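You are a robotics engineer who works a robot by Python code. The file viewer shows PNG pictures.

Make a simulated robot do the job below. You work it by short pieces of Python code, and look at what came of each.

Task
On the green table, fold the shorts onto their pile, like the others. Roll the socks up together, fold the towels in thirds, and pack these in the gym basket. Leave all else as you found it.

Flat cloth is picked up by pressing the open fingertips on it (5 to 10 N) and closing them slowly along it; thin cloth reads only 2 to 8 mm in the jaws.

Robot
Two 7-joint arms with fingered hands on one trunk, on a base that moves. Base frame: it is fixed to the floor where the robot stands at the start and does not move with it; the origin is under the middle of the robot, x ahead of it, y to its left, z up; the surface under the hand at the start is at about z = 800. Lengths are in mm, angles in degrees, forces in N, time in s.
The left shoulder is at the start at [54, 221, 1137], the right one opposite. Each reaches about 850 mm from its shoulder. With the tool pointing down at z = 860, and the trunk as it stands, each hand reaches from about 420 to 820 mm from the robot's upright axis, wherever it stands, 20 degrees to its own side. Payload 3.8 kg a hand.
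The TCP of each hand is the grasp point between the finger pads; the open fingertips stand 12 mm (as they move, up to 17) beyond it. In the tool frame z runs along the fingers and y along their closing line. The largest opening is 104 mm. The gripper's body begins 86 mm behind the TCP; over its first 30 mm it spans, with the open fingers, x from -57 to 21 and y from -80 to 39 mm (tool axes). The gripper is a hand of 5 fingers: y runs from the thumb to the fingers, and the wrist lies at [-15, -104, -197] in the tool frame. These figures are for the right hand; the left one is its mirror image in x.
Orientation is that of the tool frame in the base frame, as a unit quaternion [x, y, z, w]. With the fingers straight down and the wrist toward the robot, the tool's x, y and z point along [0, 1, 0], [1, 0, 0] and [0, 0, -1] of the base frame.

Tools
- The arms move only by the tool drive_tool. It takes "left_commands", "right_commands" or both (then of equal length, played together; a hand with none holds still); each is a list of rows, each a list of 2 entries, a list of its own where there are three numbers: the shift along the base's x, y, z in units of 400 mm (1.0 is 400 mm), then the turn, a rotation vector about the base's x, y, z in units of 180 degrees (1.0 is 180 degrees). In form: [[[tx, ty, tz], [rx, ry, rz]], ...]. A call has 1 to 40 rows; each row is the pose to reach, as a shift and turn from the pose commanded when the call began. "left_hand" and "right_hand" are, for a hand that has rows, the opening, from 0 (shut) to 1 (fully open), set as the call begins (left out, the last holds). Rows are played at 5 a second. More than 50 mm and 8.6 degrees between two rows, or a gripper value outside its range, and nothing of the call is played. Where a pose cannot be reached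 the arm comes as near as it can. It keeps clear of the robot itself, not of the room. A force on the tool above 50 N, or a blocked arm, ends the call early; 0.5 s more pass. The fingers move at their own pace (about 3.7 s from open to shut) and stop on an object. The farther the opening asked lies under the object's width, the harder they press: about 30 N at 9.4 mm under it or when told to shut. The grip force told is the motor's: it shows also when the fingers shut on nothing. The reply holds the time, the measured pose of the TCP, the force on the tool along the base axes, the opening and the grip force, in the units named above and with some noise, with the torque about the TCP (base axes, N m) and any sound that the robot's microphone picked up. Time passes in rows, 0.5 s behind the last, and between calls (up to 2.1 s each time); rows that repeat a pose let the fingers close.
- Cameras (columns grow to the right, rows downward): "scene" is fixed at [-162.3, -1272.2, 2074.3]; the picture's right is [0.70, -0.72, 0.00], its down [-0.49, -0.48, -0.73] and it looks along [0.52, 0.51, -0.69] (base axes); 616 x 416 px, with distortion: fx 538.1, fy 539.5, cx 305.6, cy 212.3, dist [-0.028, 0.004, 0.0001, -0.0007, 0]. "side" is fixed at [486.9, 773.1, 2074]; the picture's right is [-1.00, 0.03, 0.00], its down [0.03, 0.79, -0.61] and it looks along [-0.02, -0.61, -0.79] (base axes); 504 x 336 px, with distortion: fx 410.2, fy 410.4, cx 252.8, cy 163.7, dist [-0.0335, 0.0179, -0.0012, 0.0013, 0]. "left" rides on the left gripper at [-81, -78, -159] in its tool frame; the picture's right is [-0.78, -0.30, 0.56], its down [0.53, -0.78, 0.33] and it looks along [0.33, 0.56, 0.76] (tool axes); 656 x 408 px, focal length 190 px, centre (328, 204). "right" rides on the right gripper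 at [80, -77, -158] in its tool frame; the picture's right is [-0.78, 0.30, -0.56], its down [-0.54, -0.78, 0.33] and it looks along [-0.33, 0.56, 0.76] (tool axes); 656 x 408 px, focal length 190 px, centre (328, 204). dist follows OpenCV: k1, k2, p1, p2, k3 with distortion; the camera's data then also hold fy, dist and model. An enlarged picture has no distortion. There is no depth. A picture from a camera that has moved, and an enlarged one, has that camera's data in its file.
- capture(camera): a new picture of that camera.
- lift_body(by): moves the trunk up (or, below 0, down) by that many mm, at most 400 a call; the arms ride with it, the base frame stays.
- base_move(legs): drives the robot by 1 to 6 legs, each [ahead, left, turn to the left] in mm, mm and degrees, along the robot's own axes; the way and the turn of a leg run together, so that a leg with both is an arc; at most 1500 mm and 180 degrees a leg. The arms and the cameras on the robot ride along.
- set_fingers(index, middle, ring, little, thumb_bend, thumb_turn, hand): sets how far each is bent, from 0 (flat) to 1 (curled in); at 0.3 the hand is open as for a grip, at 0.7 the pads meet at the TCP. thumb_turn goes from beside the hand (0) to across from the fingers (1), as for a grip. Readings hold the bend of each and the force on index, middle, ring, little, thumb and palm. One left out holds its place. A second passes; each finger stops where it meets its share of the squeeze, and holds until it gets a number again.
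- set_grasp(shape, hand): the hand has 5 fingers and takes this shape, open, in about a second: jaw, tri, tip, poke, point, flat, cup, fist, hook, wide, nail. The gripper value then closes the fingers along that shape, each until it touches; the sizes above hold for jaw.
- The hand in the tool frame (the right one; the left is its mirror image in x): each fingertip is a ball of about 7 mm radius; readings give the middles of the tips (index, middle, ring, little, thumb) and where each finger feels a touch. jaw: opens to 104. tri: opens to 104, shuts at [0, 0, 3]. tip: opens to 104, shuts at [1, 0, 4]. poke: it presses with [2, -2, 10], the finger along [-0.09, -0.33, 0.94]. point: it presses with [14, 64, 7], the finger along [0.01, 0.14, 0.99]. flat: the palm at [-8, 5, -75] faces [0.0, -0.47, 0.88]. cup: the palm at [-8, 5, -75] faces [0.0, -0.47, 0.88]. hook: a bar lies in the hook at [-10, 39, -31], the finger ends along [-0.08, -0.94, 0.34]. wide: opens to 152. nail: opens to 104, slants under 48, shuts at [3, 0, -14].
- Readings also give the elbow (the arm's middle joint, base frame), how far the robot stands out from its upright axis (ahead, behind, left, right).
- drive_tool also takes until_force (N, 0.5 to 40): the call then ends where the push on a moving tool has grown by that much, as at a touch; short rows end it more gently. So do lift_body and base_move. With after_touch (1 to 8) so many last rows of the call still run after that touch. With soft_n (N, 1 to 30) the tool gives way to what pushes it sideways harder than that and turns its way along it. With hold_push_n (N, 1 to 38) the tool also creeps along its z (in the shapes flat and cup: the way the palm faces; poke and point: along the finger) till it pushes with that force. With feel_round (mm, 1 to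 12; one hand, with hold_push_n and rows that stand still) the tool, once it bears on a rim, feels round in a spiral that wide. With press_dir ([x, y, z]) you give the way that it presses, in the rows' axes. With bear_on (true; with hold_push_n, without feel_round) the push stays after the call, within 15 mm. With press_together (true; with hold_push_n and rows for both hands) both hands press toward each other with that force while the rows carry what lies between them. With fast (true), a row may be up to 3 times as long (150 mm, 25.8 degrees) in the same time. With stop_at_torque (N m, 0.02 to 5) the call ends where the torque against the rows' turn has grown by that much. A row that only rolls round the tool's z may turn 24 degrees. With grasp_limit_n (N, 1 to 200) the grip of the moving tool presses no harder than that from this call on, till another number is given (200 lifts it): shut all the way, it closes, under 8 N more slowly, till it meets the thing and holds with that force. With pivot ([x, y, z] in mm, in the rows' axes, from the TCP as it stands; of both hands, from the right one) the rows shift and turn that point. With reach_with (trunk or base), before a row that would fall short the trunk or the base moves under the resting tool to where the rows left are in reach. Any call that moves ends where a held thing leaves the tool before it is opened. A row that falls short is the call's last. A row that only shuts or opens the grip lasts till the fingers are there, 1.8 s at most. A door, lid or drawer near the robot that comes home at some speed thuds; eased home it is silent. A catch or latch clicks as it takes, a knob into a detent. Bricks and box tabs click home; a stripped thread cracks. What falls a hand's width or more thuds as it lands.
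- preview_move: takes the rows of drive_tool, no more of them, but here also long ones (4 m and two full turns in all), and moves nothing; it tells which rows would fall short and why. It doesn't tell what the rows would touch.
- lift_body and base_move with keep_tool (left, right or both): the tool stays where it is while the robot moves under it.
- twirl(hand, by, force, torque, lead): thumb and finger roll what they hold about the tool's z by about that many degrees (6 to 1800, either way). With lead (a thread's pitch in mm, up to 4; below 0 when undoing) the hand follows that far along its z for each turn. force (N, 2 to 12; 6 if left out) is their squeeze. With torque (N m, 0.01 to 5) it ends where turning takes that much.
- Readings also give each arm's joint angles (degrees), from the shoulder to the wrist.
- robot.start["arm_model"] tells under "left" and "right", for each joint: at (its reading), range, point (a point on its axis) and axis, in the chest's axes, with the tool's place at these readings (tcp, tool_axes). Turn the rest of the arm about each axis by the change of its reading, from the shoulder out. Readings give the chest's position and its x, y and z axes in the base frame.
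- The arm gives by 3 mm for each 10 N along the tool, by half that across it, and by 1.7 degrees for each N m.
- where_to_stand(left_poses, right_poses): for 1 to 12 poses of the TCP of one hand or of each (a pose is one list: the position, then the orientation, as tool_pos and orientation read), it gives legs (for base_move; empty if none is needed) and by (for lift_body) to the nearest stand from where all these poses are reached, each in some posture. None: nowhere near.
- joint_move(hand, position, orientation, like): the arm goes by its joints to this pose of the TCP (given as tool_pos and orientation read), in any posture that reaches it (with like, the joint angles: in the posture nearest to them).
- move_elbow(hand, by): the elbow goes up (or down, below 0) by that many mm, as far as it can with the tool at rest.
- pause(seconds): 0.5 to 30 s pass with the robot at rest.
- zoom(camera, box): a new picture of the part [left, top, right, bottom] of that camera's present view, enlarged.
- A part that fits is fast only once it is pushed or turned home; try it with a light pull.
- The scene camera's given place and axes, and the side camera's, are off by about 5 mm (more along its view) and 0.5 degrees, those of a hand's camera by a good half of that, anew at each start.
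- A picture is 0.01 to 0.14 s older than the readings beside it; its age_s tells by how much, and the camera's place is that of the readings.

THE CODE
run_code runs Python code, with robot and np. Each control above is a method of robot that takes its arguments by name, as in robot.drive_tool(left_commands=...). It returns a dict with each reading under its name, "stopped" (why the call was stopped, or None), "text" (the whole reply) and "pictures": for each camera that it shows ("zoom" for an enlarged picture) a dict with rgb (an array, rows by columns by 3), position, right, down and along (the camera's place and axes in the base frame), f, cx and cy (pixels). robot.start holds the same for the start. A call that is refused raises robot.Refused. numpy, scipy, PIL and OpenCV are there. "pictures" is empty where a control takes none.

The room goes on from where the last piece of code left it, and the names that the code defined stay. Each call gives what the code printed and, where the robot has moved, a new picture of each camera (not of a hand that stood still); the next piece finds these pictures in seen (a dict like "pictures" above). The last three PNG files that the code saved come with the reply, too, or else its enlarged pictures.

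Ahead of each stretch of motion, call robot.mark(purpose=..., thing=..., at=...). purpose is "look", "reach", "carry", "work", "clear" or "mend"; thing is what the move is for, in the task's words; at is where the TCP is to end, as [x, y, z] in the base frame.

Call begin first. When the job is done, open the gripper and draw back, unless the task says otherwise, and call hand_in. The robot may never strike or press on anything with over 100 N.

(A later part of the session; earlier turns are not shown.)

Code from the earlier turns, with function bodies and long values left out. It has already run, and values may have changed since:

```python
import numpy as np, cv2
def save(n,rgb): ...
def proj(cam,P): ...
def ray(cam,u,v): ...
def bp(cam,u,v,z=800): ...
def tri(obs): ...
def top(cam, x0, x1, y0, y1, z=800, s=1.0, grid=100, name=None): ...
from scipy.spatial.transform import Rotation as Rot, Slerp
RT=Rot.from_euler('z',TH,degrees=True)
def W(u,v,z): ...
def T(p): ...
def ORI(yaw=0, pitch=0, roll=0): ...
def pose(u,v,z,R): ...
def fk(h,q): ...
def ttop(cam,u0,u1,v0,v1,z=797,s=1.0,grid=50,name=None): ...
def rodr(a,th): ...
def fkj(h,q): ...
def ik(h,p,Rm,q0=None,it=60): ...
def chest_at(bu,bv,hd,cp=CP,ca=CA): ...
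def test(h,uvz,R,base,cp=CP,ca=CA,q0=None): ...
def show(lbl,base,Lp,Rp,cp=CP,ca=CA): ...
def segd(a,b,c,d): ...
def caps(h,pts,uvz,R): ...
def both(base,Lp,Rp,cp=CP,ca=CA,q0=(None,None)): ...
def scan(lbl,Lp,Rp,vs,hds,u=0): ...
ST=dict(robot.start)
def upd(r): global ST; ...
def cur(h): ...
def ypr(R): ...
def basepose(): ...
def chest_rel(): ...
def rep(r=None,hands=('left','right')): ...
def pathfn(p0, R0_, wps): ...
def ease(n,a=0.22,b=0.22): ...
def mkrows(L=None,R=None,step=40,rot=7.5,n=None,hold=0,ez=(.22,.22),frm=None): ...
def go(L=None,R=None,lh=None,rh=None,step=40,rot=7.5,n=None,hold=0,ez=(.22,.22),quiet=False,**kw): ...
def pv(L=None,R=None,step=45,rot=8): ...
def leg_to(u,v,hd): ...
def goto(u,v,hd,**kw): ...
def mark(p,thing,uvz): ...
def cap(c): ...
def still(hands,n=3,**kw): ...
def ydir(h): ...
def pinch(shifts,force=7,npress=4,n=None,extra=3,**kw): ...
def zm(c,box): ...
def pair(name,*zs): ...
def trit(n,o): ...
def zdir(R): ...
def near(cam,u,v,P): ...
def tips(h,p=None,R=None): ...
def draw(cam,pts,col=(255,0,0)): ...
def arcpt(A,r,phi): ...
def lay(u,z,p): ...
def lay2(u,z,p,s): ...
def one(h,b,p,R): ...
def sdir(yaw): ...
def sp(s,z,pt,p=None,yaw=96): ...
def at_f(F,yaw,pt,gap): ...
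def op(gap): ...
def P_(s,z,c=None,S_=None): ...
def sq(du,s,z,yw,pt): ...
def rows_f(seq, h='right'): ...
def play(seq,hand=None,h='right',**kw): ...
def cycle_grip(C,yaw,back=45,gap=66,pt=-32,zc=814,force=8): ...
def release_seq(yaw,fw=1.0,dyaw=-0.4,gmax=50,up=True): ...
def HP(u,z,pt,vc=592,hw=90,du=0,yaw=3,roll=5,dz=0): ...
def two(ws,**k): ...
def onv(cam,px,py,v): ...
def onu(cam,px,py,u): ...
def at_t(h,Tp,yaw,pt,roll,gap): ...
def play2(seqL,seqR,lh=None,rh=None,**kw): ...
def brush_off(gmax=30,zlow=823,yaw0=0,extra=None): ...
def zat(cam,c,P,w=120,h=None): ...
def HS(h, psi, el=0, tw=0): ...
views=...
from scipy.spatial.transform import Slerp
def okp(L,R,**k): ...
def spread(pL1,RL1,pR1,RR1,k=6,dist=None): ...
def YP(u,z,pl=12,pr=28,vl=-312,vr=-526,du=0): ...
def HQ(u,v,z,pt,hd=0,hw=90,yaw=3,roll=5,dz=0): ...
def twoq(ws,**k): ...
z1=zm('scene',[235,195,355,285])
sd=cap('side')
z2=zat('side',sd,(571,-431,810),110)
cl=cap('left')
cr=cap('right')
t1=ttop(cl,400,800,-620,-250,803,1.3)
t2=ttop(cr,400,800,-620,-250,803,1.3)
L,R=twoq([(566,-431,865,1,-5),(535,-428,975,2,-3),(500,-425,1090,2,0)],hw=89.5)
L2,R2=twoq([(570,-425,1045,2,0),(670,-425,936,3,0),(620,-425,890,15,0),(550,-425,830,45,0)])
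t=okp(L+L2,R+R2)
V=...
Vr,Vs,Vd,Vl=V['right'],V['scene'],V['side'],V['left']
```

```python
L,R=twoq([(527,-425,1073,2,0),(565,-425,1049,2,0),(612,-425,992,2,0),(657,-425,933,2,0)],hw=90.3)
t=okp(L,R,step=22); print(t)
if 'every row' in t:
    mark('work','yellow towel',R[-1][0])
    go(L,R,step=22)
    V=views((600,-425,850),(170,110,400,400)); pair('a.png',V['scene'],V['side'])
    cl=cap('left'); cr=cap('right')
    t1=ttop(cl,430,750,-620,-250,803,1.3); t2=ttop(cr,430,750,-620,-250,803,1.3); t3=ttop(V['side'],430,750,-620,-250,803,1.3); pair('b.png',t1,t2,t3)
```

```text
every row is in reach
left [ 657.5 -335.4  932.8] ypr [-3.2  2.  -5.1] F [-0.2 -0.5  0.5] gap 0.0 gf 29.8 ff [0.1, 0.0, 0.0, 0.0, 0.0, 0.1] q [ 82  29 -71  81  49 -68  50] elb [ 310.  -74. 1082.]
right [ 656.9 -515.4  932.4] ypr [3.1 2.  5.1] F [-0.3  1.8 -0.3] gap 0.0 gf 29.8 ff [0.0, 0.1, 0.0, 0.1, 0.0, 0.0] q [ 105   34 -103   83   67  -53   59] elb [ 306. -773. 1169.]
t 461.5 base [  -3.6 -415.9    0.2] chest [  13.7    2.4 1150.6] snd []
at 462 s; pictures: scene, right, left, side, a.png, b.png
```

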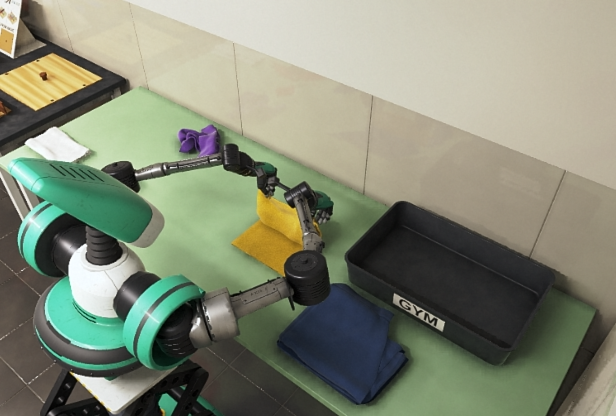

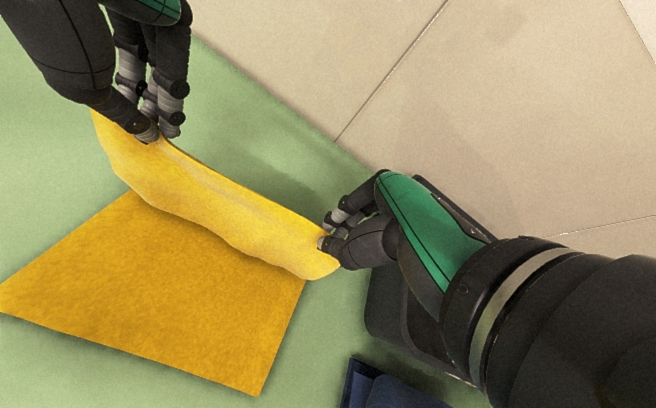

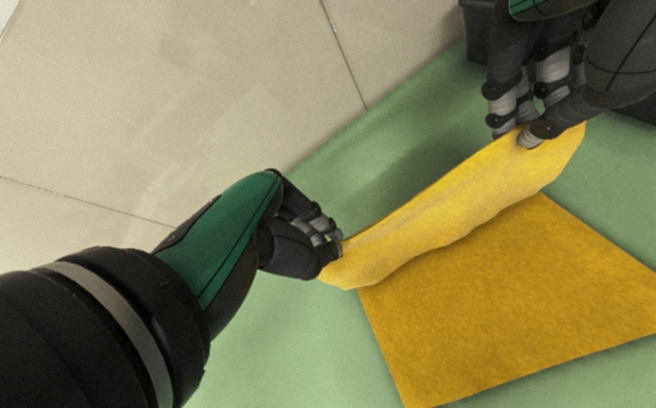

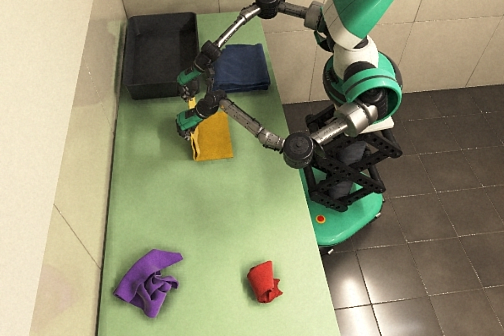

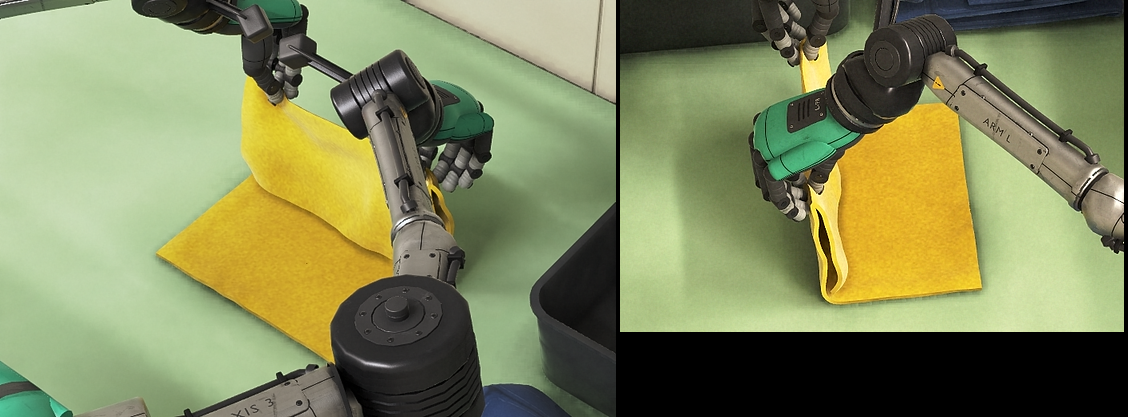

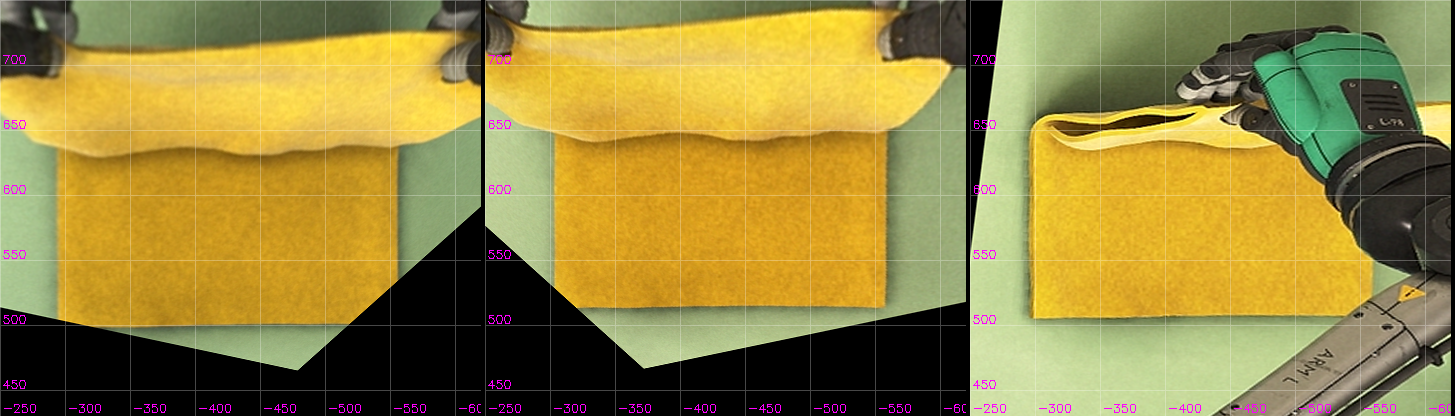

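```python
L,R=twoq([(634,-426,922,3,0),(603,-426,897,11,0),(564,-427,864,27,0),(525,-427,828,42,0)],hw=90.5)
t=okp(L,R,step=16,rot=5); print(t)
if 'every row' in t:
    mark('work','yellow towel',R[-1][0])
    go(L,R,step=16,rot=5,ez=(.1,.25))
    V=views((575,-425,820),(150,90,400,400)); pair('a.png',V['scene'],V['side']); print(tips('left'),tips('right'))
```

```text
every row is in reach
left [ 525.1 -336.2  828.4] ypr [-2.9 41.7 -5.1] F [-0.3 -1.6  0.7] gap 0.0 gf 30.0 ff [0.1, 0.0, 0.0, 0.0, 0.1, 0.0] q [ 52  46 -85 117 -34 -68 102] elb [207.  -5. 983.]
right [ 524.9 -517.2  828.5] ypr [ 3.2 41.8  4.8] F [-0.5  1.5 -0.2] gap 0.0 gf 29.7 ff [0.0, 0.0, 0.0, 0.0, 0.0, 0.0] q [  79   48 -114  118  -28  -74  119] elb [ 250. -832. 1061.]
t 466.3 base [  -3.6 -415.9    0.2] chest [  13.8    2.5 1150.2] snd []
[[ 531.3 -343.4  828. ]
 [ 529.5 -327.   826.1]
 [ 527.5 -309.6  824.7]
 [ 521.  -291.9  835.4]
 [ 520.6 -338.2  820.4]] [[ 534.3 -510.7  831.4]
 [ 534.1 -529.1  829.2]
 [ 526.  -544.2  826. ]
 [ 521.2 -560.9  835.1]
 [ 521.4 -515.4  823.1]]
at 466 s; pictures: scene, right, left, side, a.png
```

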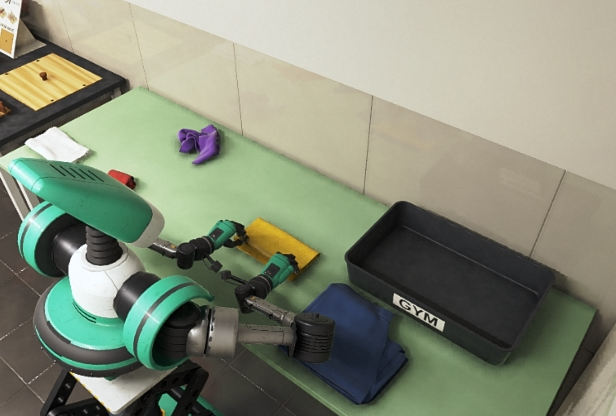

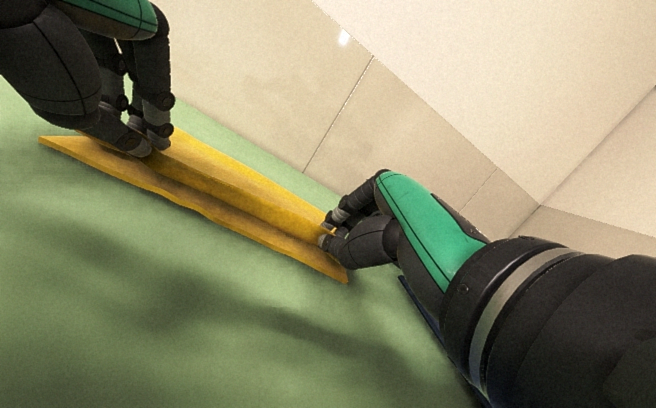

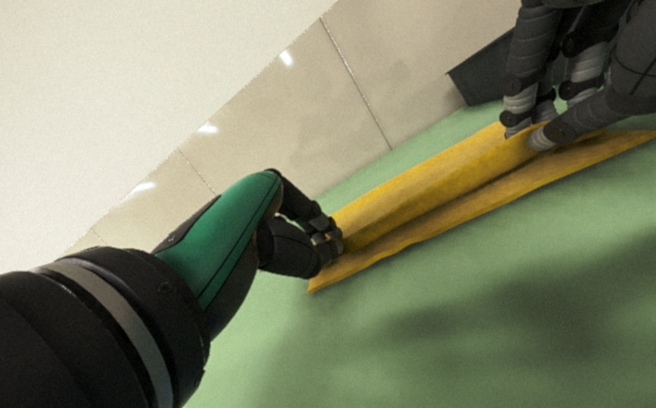

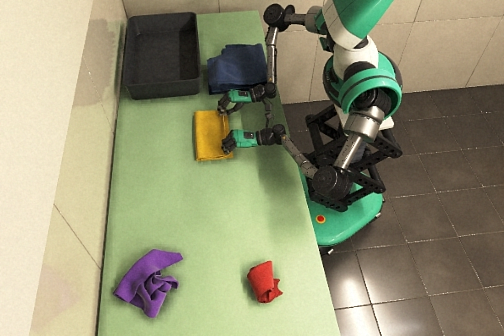

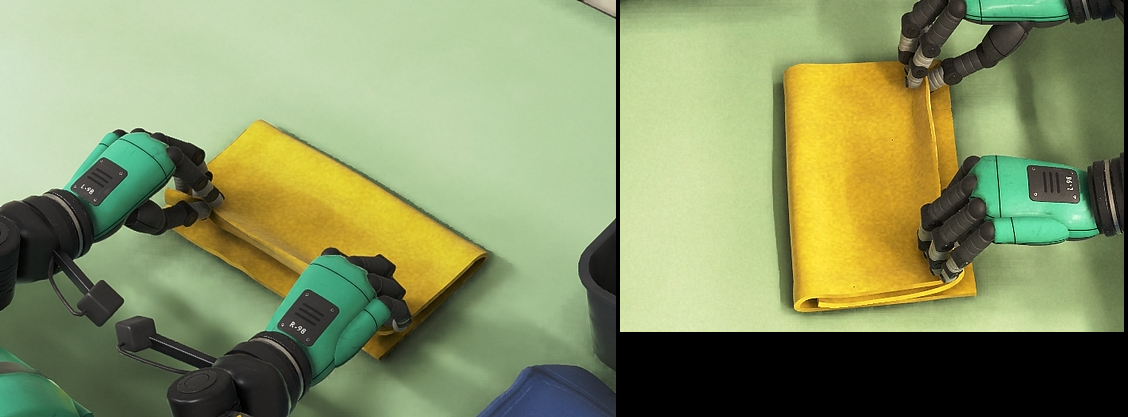

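```python
def brush_back(gmax=30,hd=0,p0=42):
    out={}
    for h,sg in (('left',-1),('right',1)):
        p,R=cur(h); F0=p+(RT.inv()*R).apply([0,7,4]); S=sdir(hd); seq=[]
        steps=[(0,0,p0),(1,1,p0-4),(5,1,32),(12,-1,25),(21,-3,18),(31,-3,12),(41,1,8),(50,14,5),(56,36,3),(58,60,2)]
        for i,(s,dz,pt) in enumerate(steps):
            gap=min(gmax,1+5.6*max(0,i-0.3)); Rr=ORI(hd+3*sg,pt,5*sg)
            seq.append((F0+S*s+[0,0,dz]-(RT.inv()*Rr).apply([0,gap/2+7,4]),Rr))
        out[h]=seq
    return out
o=brush_back()
for p,R in o['right']: print(np.round(p,1),ypr(R))
t=robot.preview_move(left_commands=rows_f(o['left'],'left'),right_commands=rows_f(o['right'],'right'))['text'].split('\n')[0]; print(t)
if 'every row' in t:
    mark('clear','yellow towel',o['right'][-1][0])
    play2(o['left'],o['right'],op(30),op(30))
    V=views((575,-425,820),(150,90,400,400)); pair('a.png',V['scene'],V['side'])
    zp1=zm('side',[108,243,192,323]); zp2=zm('scene',[172,120,228,168]); pair('b.png',zp1,zp2)
```

```text
[ 524.5 -517.1  828.1] [ 3. 42.  5.]
[ 521.8 -517.2  828.5] [ 3. 38.  5.]
[ 515.2 -517.3  828.1] [ 3. 32.  5.]
[ 505.4 -517.5  826.5] [ 3. 25.  5.]
[ 493.5 -517.7  825.5] [ 3. 18.  5.]
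[ 480.7 -518.   826.8] [ 3. 12.  5.]
[ 469.4 -518.1  832.1] [3. 8. 5.]
[ 460.5 -518.2  846.2] [3. 5. 5.]
[ 454.6 -518.3  869. ] [3. 3. 5.]
[ 452.7 -518.3  893.4] [3. 2. 5.]
every row is in reach
left [ 452.4 -334.8  892.6] ypr [-3.2  2.3 -4.7] F [-0.3  0.5  0.2] gap 29.6 gf 0.0 ff [0.0, 0.1, 0.0, 0.0, 0.1, 0.0] q [ 70  50 -73 130  36 -82  75] elb [ 237.   14. 1052.]
right [ 452.8 -518.9  893.1] ypr [2.7 2.2 5.2] F [-0.4  0.6 -0.1] gap 30.8 gf 0.0 ff [0.0, 0.1, 0.0, 0.0, 0.0, 0.0] q [ 102   56 -106  132   44  -67   87] elb [ 235. -862. 1149.]
t 468.9 base [  -3.6 -415.9    0.2] chest [  14.     2.5 1150.2] snd []
at 469 s; pictures: scene, right, left, side, a.png, b.png
```

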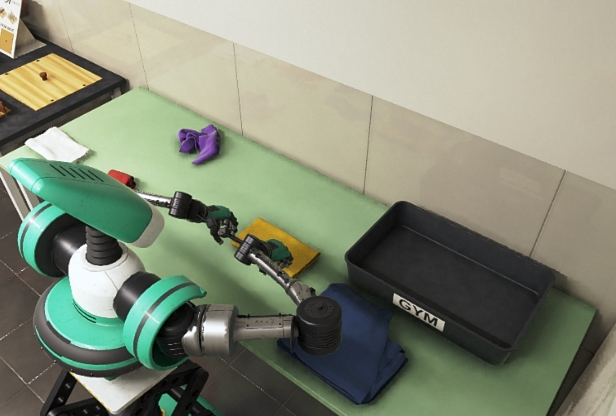

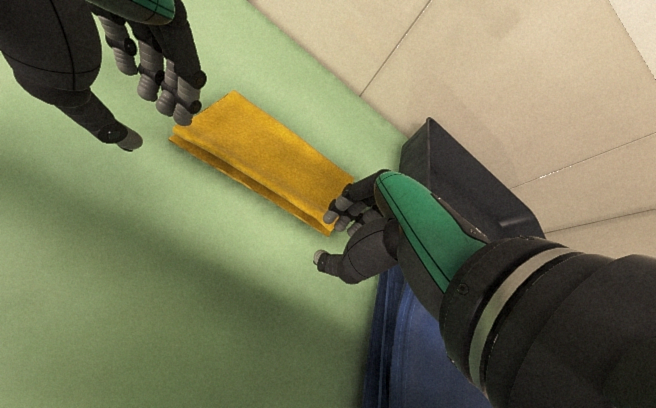

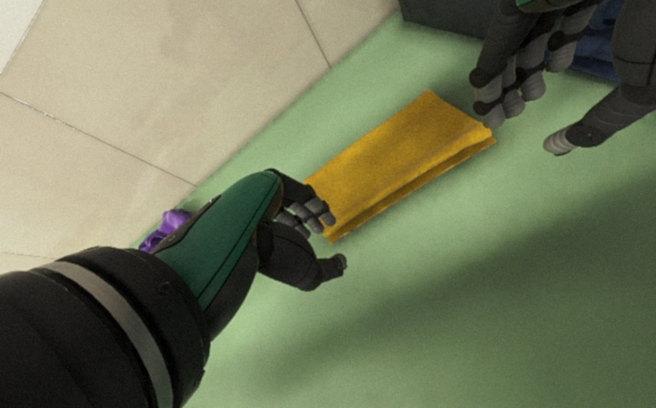

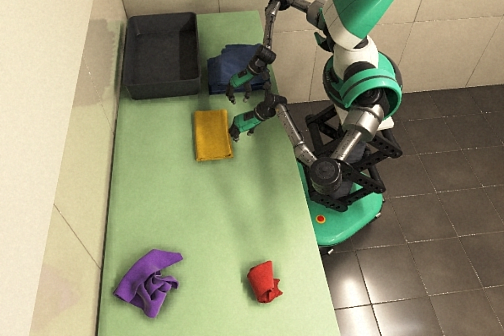

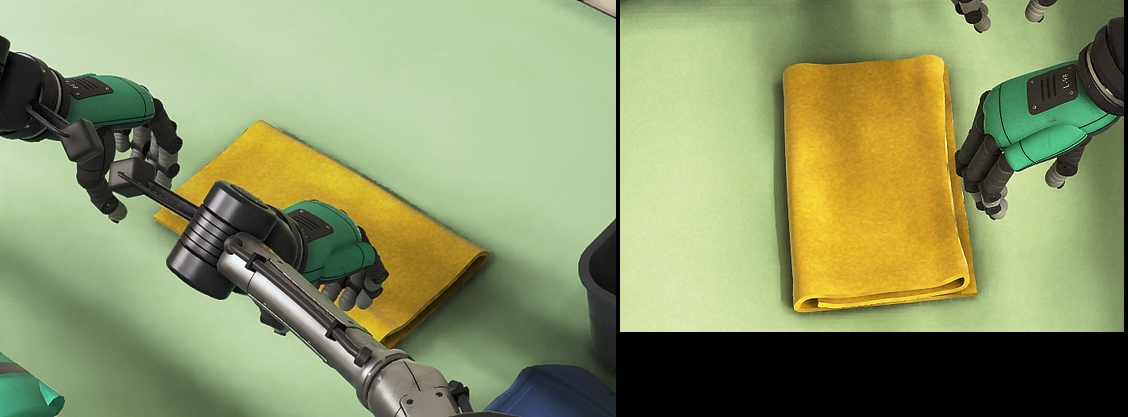

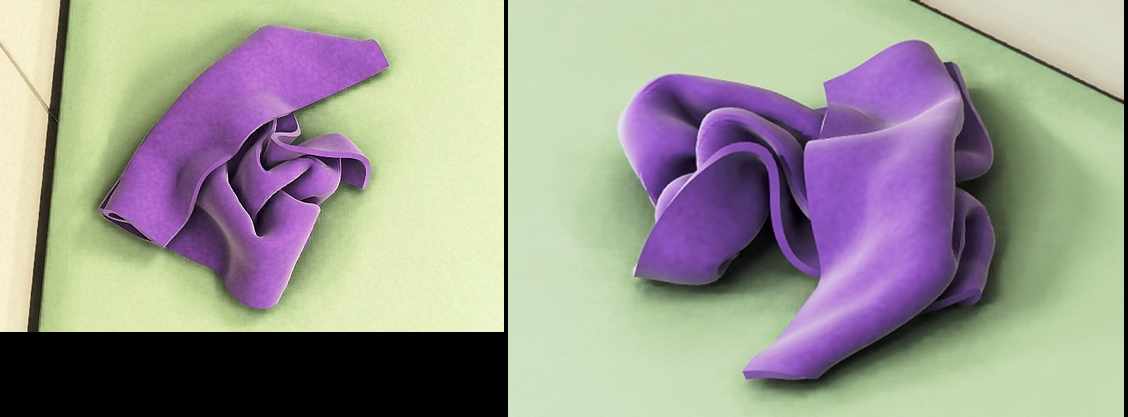

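```python
print(zp1['rgb'].shape)
Pp={}
for n,(a,c) in dict(P1=((388,66),(744,373)),f1=((378,40),(820,376)),f2=((268,26),(950,285)),e1=((276,118),(808,290)),P3=((165,246),(824,85)),P2=((363,190),(636,275))).items():
    Pp[n]=trit(n,[(zp1,*a),(zp2,c[0]-508,c[1])]); print('   on table',T(bp(zp1,*a,804)),T(bp(zp2,c[0]-508,c[1],804)))
t3=ttop(zp1,650,960,20,330,806,1.8); t2=ttop(zp2,650,960,20,330,806,1.8); pair('a.png',t3,t2)
```

```text
(332, 504, 3)
P1 [712.6 110.2 791.2] [array([4. , 1.5]), array([ 6.8, -4.3])]
   on table [714.3 114.5 804. ] [698.8  96.8 804. ]
f1 [725.7  82.8 791.2] [array([-2.6, -1.1]), array([-4.8,  2.5])]
   on table [721.9  90.4 804. ] [718.2  69.4 804. ]
f2 [805.6  70.6 805.9] [array([7.1, 2.9]), array([11.6, -8.1])]
   on table [811.9  66.2 804. ] [799.8  72.5 804. ]
e1 [794.2 144.8 780.3] [array([17.7,  6.7]), array([ 28. , -18.4])]
   on table [804.  147.8 804. ] [757.3 119.2 804. ]
P3 [883.4 239.8 796.5] [array([5.7, 2.1]), array([ 7.8, -5.6])]
   on table [885.9 240.3 804. ] [871.2 230.7 804. ]
P2 [735.6 209.5 784.3] [array([3.9, 1.4]), array([ 6.2, -3.9])]
   on table [736.  215.8 804. ] [716.5 187.3 804. ]
at 469 s; pictures: a.png
```

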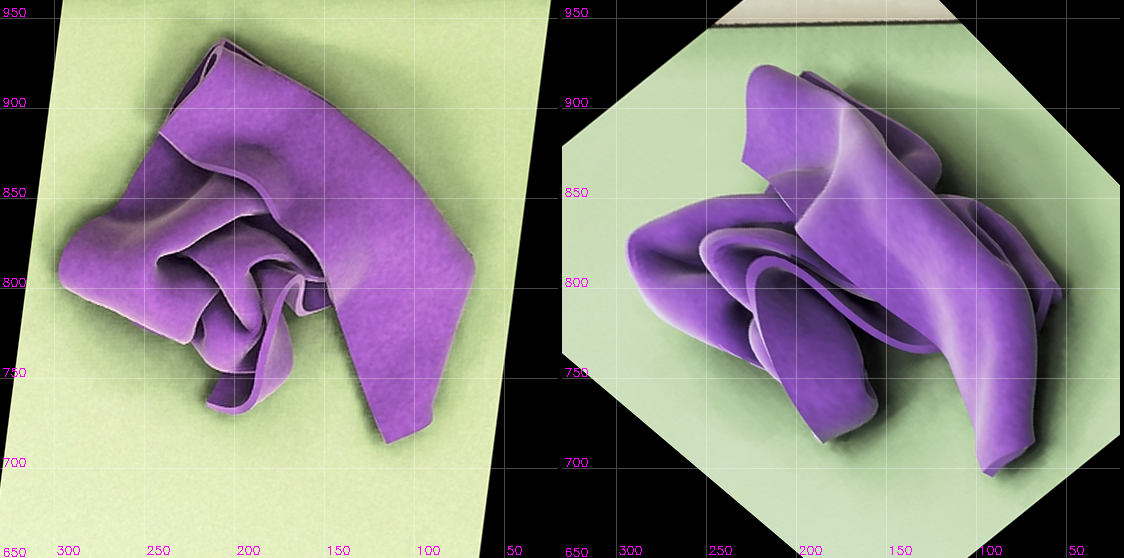

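```python
for bb in [(0,230,0),(15,230,0),(20,260,0),(15,200,0)]:
    print(bb,[np.round(test('right',(737,106,814),ORI(y,p,r),bb)[0][3]) for y,p,r in [(21,3,12),(15,5,10),(10,6,8),(10,10,8)]])
```

```text
(0, 230, 0) [np.float64(33.0), np.float64(45.0), np.float64(51.0), np.float64(56.0)]
(15, 230, 0) [np.float64(44.0), np.float64(53.0), np.float64(58.0), np.float64(62.0)]
(20, 260, 0) [np.float64(47.0), np.float64(56.0), np.float64(61.0), np.float64(65.0)]
(15, 200, 0) [np.float64(43.0), np.float64(52.0), np.float64(57.0), np.float64(61.0)]
at 469 s; pictures: none, as the robot has not moved
```

```python
mark('reach','purple towel',(730,104,850))
goto(10,230,0)
Rg=ORI(15,4,10)
Rw=[((728,104,850),Rg)]
t=okp(None,Rw+[((737,106,815),Rg)]); print(t)
if 'every row' in t: go(None,Rw,rh=op(27),step=38)
cl=cap('left'); cr=cap('right')
zr=zat('right',cr,(740,105,805),170); zl=zat('left',cl,(740,115,805),110); pair('a.png',zr,zl)
t1=ttop(zr,670,830,40,200,805,3,grid=20); t2=ttop(zl,670,830,40,200,805,3,grid=20); pair('b.png',t1,t2)
```

```text
left [477.7 311.2 893.1] ypr [-4.7  2.3 -5. ] F [-0.3  0.7 -0.1] gap 29.6 gf 0.0 ff [0.1, 0.0, 0.0, 0.0, 0.1, 0.0] q [ 70  50 -73 130  36 -82  75] elb [ 272.  664. 1052.]
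right [473.1 126.9 893.4] ypr [1.3 2.1 5.1] F [-0.1  0.6  0.1] gap 30.8 gf 0.0 ff [0.1, 0.1, 0.0, 0.1, 0.1, 0.0] q [ 102   56 -106  132   44  -67   87] elb [ 247. -210. 1149.]
t 473.2 base [ 22.5 242.   -1.5] chest [  11.1    2.6 1150.3] snd []
every row is in reach
right [727.5 103.  849.3] ypr [15.   3.9  9.9] F [-0.3  0.4  0.2] gap 24.4 gf 0.1 ff [0.0, 0.0, 0.0, 0.0, 0.0, 0.0] q [ 91  29 -98  58  88 -35  19] elb [ 331. -100. 1108.]
t 475.6 base [ 22.5 241.8  -1.5] chest [  10.9    2.1 1150.9] snd []
at 476 s; pictures: scene, right, left, side, a.png, b.png
```

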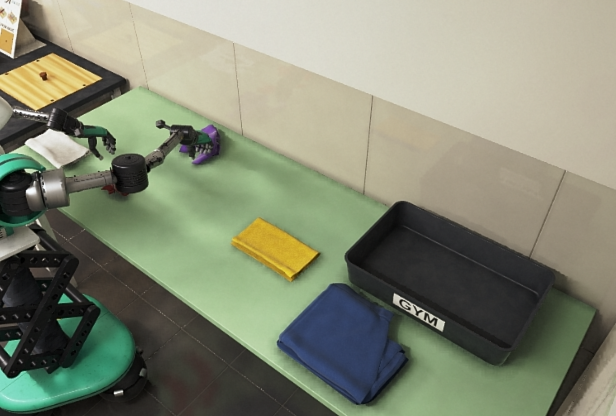

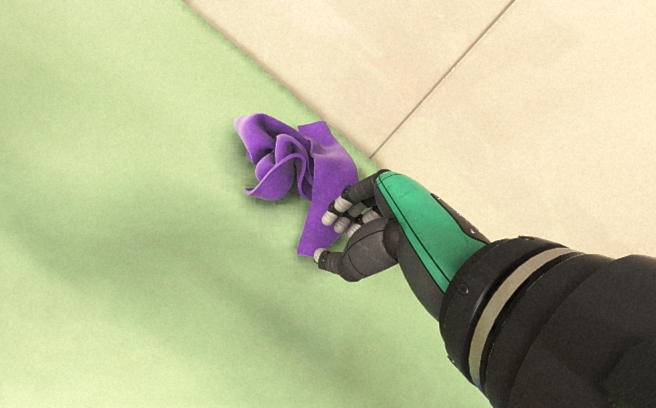

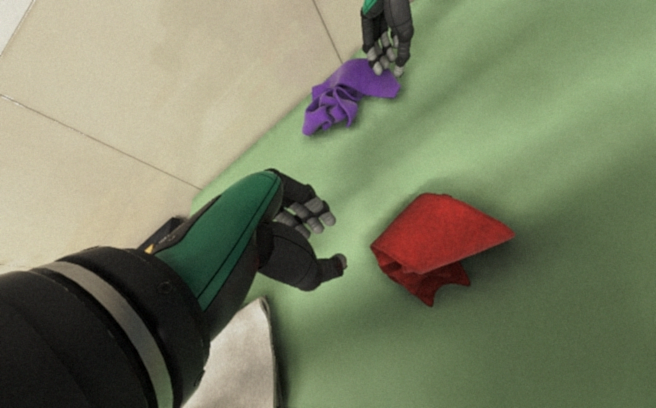

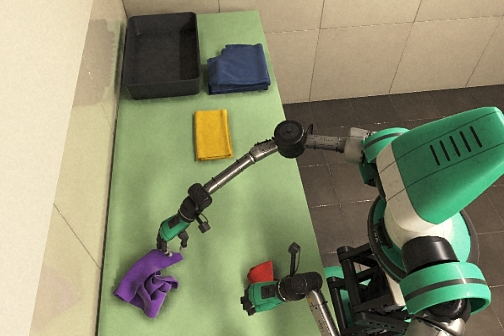

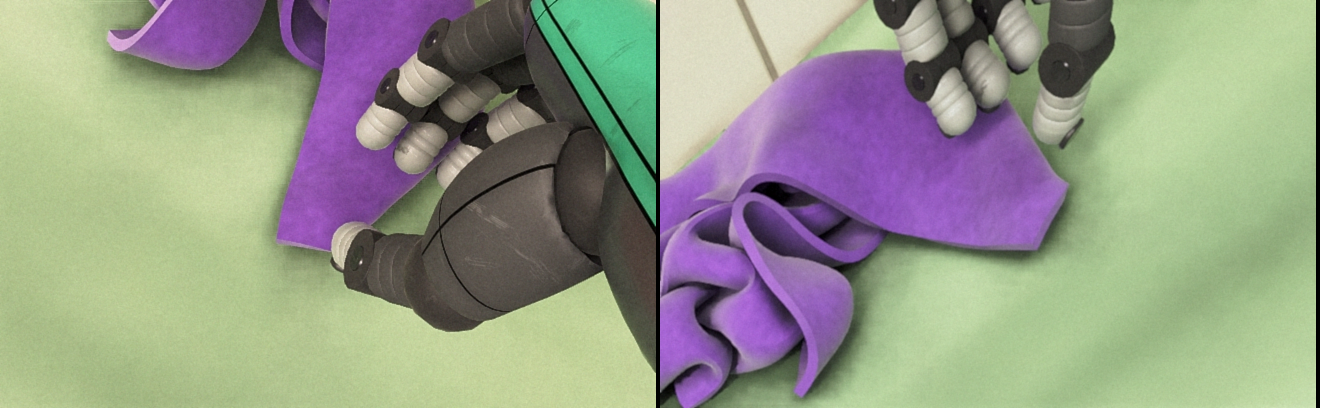

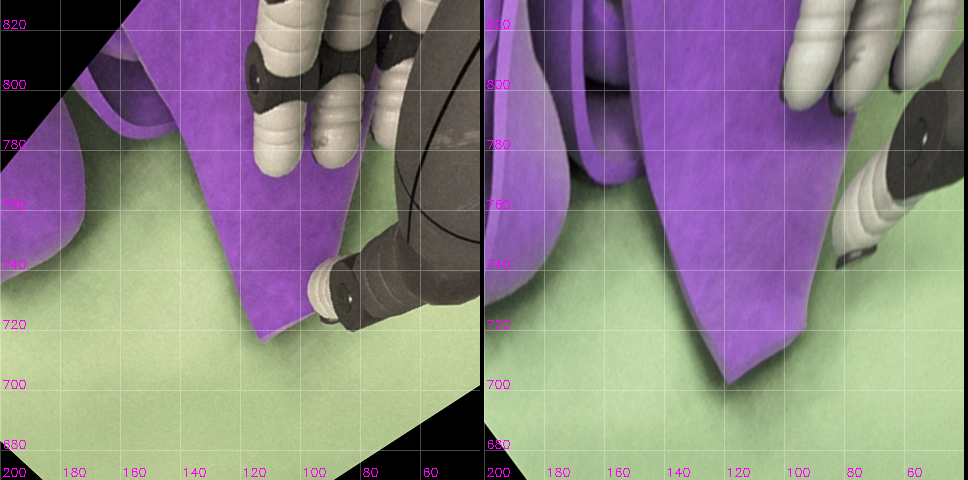

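```python
mark('reach','purple towel',(736,110,815))
go(None,[((735,109,830),Rg),((736,110,820),Rg)],step=12,quiet=True)
r=still(['right'],5,hold_push_n=6); rep(r,['right'])
pinch({'right':[0,0,0]},force=6,npress=0,extra=3); print(ST['right_fingertips'])
cl=cap('left'); cr=cap('right')
zr=zat('right',cr,(740,110,805),150); zl=zat('left',cl,(740,115,810),90); pair('a.png',zr,zl)
```

```text
right [736.9 111.5 815.8] ypr [14.9  4.2  9.9] F [-0.4  0.3  5.2] gap 25.2 gf 0.2 ff [0.1, 0.0, 0.1, 0.0, 0.0, 0.1] q [ 87  24 -96  50  89 -33  15] elb [ 337.  -76. 1086.]
t 478.4 base [ 22.5 241.8  -1.5] chest [  10.4    2.2 1150.8] snd []
right [737.4 112.1 816.6] ypr [15.   4.2  9.9] F [0.  1.2 6.3] gap 0.0 gf 29.9 ff [0.0, 0.1, 0.0, 0.0, 0.0, 0.0] q [ 87  24 -96  50  89 -33  14] elb [ 338.  -75. 1086.]
t 481.3 base [ 22.5 241.8  -1.5] chest [  10.3    2.4 1150.8] snd []
[[8.3, 2.8, 4.5], [-10.8, 3.1, 2.6], [-27.7, -1.8, 0.6], [-43.5, 1.0, -12.2], [-0.7, -6.2, 3.0]]
at 481 s; pictures: scene, right, side, a.png
```

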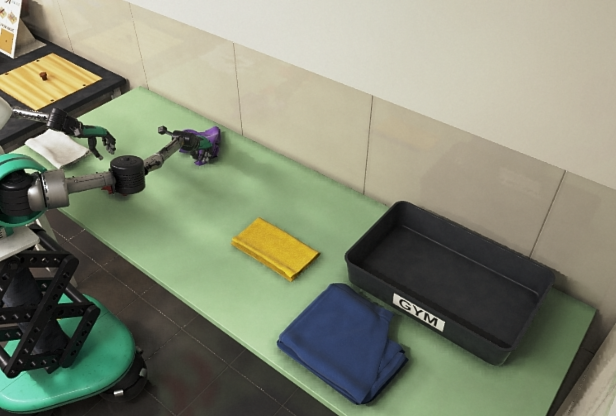

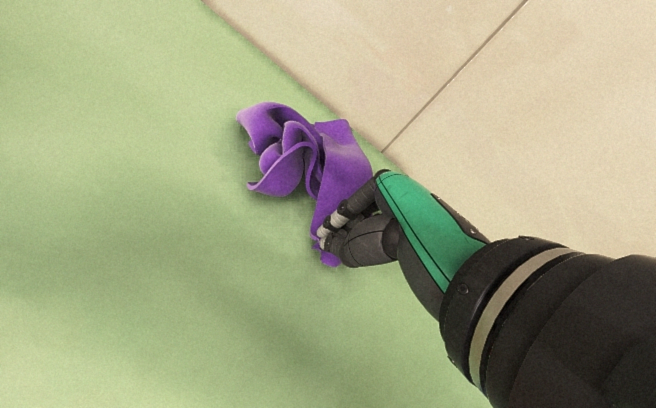

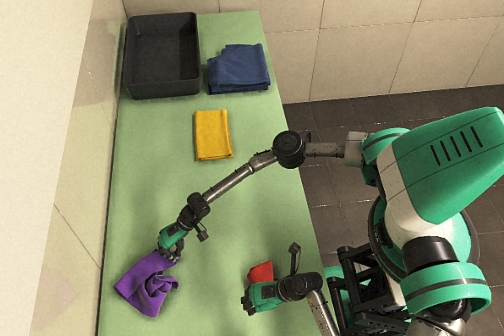

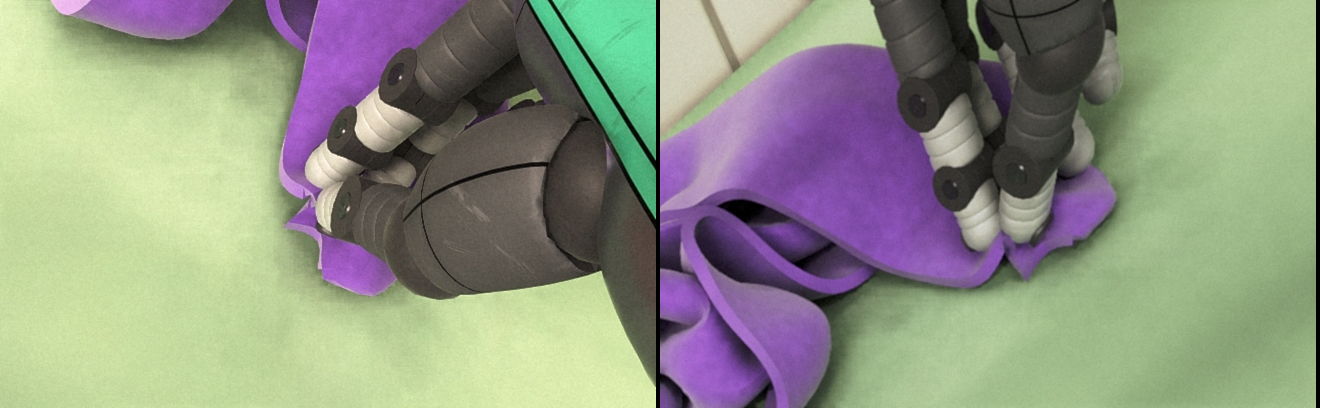

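```python
Rh=ORI(-5,15,40)
Rw=[((735,116,870),ORI(14,6,12)),((705,135,1020),ORI(8,10,22)),((655,155,1170),ORI(0,13,32)),((595,170,1290),Rh)]
t=okp(None,Rw); print(t)
if 'every row' in t:
    mark('carry','purple towel',Rw[-1][0])
    go(None,Rw,step=32,hold=1,ez=(.25,.35))
    V=views((595,170,1060),(230,200,400,400)); pair('a.png',V['scene'],V['side'])
```

```text
every row is in reach
right [ 593.3  169.7 1285.2] ypr [-4.9 15.  40.4] F [-0.3  0.8 -0.6] gap 0.0 gf 29.9 ff [0.0, 0.0, 0.0, 0.0, 0.0, 0.0] q [127  46 -82  99  80 -63  85] elb [ 258. -173. 1255.]
t 485.9 base [ 22.5 241.8  -1.5] chest [  11.1    2.1 1150.2] snd []
at 486 s; pictures: scene, right, side, a.png
```

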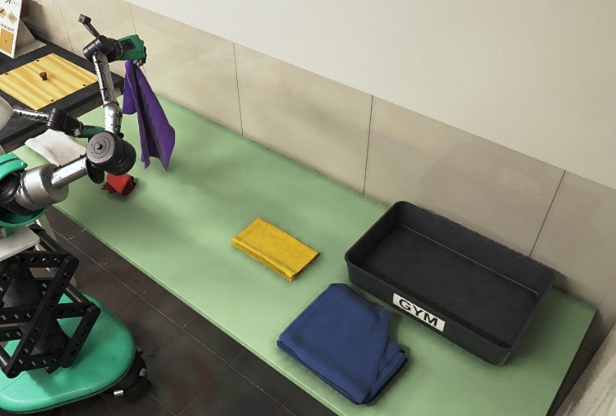

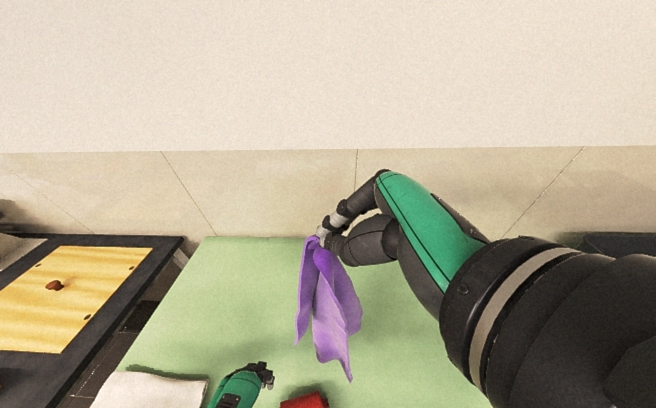

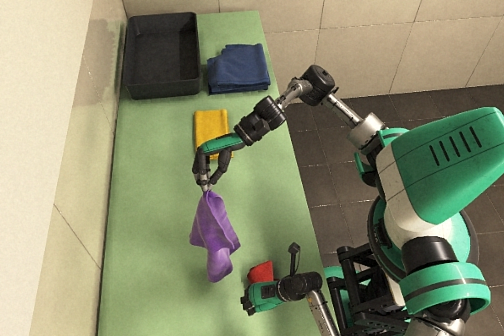

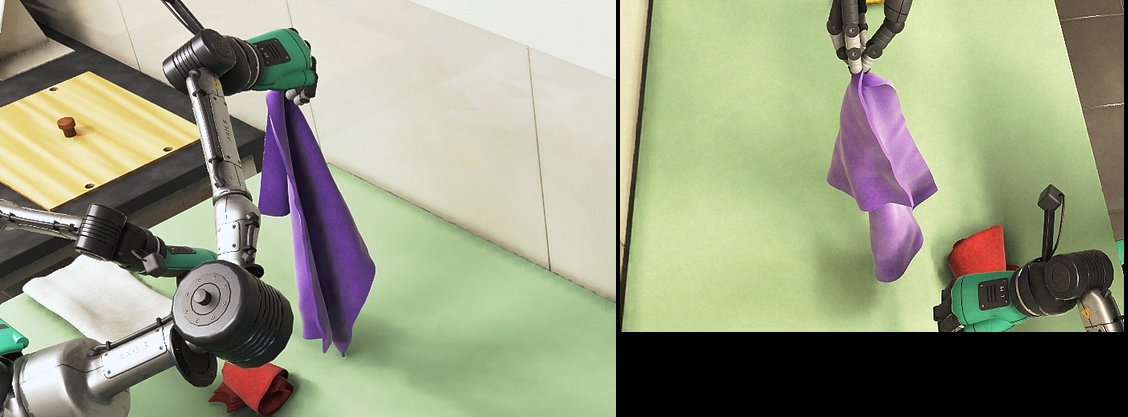

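```python
Vr,Vs,Vd,Vl=V['right'],V['scene'],V['side'],V['left']
p0=cur('right')[0]
print(trit('P3',[(Vd,293,207),(Vs,260,213)])-p0)
mark('carry','purple towel',(462,-120,1285))
goto(-112,-50,0)
V=views(cur('right')[0]-[0,-30,230],(230,180,400,400)); pair('a.png',V['scene'],V['side']); pair('b.png',V['right'],V['left'])
```

```text
P3 [ 551.5  231.7 1053.9] [array([0.9, 0.3]), array([ 0.7, -0.4])]
[ -41.8   61.9 -231.3]
left [336.9  25.3 892.7] ypr [-3.2  2.2 -4.9] F [-0.7  0.7  0.2] gap 29.6 gf 0.0 ff [0.0, 0.0, 0.0, 0.0, 0.0, 0.0] q [ 70  50 -73 130  36 -82  75] elb [ 122.  373. 1052.]
right [ 456.9 -111.8 1285. ] ypr [-3.6 14.9 40.3] F [-0.5  0.7 -0.7] gap 0.0 gf 30.1 ff [0.0, 0.0, 0.0, 0.0, 0.1, 0.0] q [127  46 -82  99  80 -63  85] elb [ 128. -464. 1255.]
t 489.2 base [-116.9  -55.2    0. ] chest [  11.8    3.2 1150.1] snd []
at 490 s; pictures: scene, right, left, side, a.png, b.png
```

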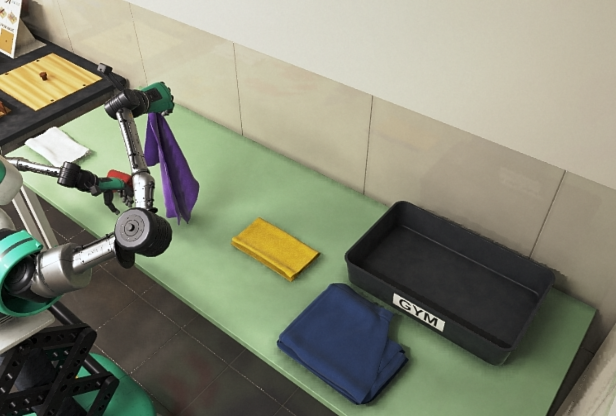

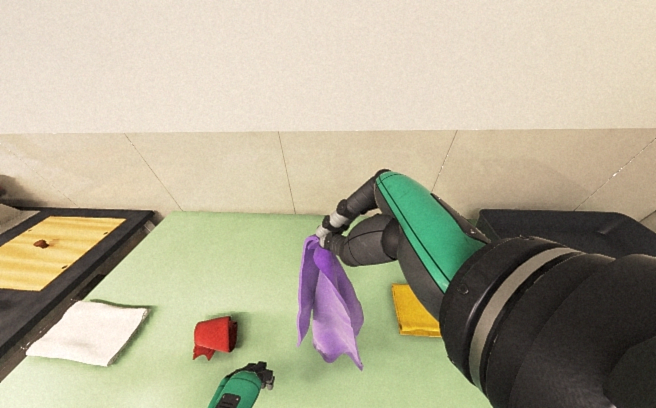

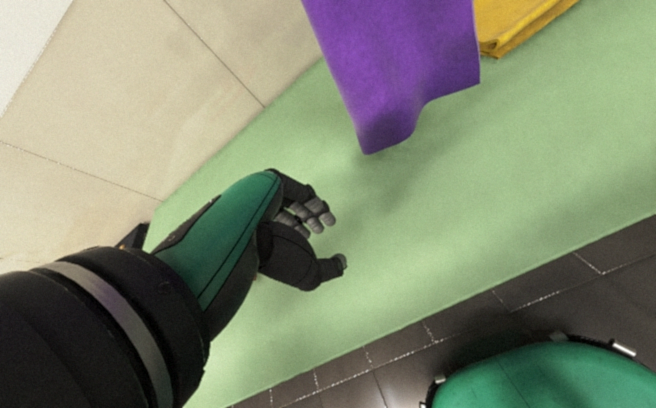

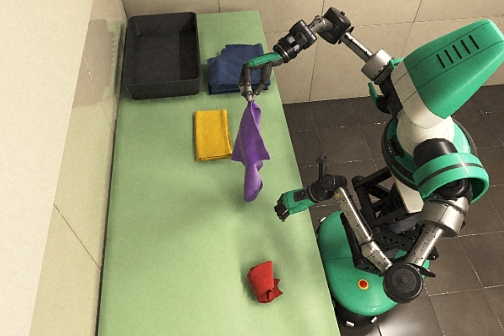

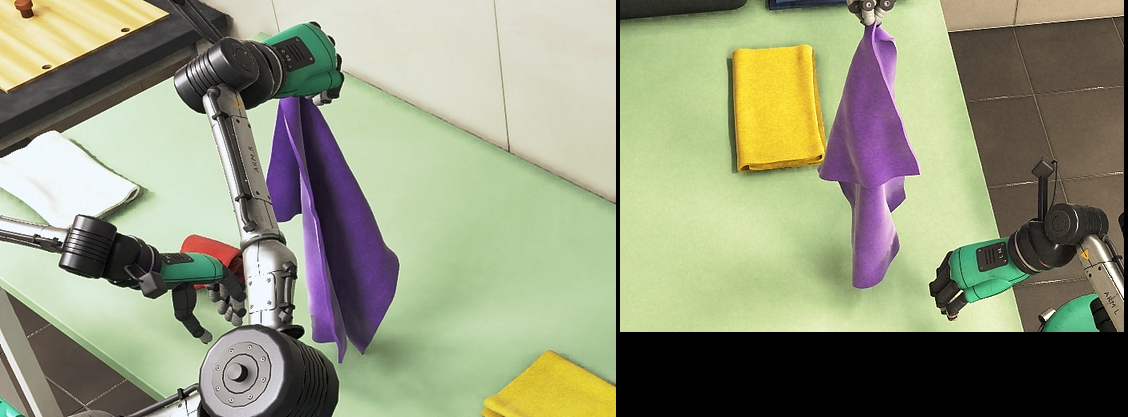

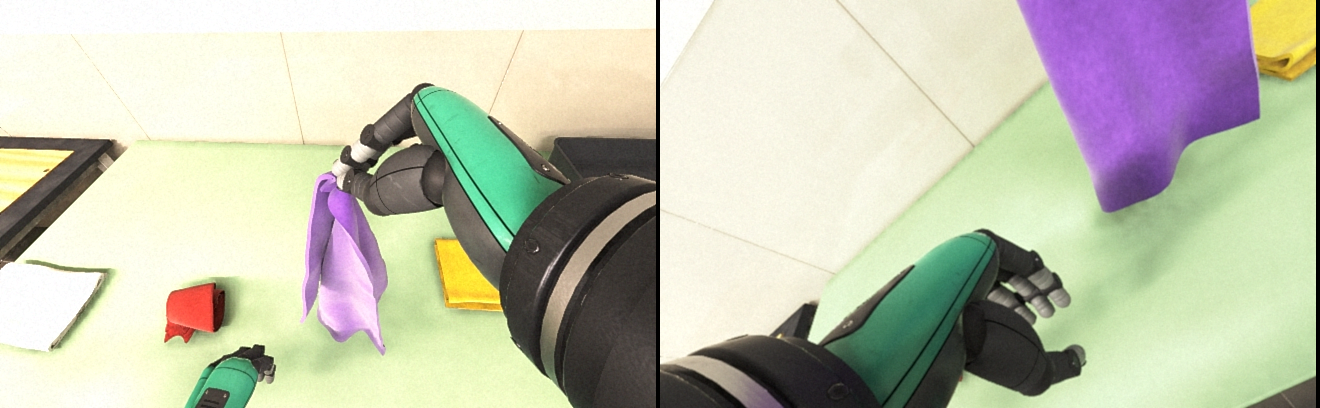

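```python
b=basepose()
Rw=[((500,-135,1228),ORI(-42,15,40))]
Lw=[((370,45,960),Slerp([0,1],Rot.concatenate([cur('left')[1],HS('left',-52,-14)]))(0.5)),((425,35,1030),HS('left',-52,-14))]
t=okp(Lw,Rw); print(t,both(b,Lw[-1],Rw[-1]))
if 'every row' in t:
    mark('reach','purple towel',Lw[-1][0])
    go(Lw,Rw,lh=op(36),rot=6.5,hold=2)
    V=views((490,-50,1020),(150,110,260,260)); pair('a.png',V['scene'],V['side']); pair('b.png',V['right'],V['left'])
```

```text
every row is in reach (10, 18, 219)
left [ 424.2   34.5 1030.3] ypr [ 37.2   0.8 -75.9] F [-0.7  0.8  0.5] gap 34.4 gf 0.0 ff [0.0, 0.0, 0.0, 0.0, 0.0, 0.0] q [ 45  58 -50 133  -2 -54 149] elb [  54.  403. 1015.]
right [ 499.1 -136.1 1228.3] ypr [-41.9  15.1  40. ] F [-0.8  0.9  0.1] gap 0.0 gf 2.8 ff [0.0, 0.1, 0.0, 0.0, 0.0, 0.0] q [129  32 -93  98  57 -88 125] elb [ 158. -407. 1277.]
t 495.7 base [-116.9  -55.1    0. ] chest [  11.     1.9 1149.5] snd []
at 496 s; pictures: scene, right, left, side, a.png, b.png
```

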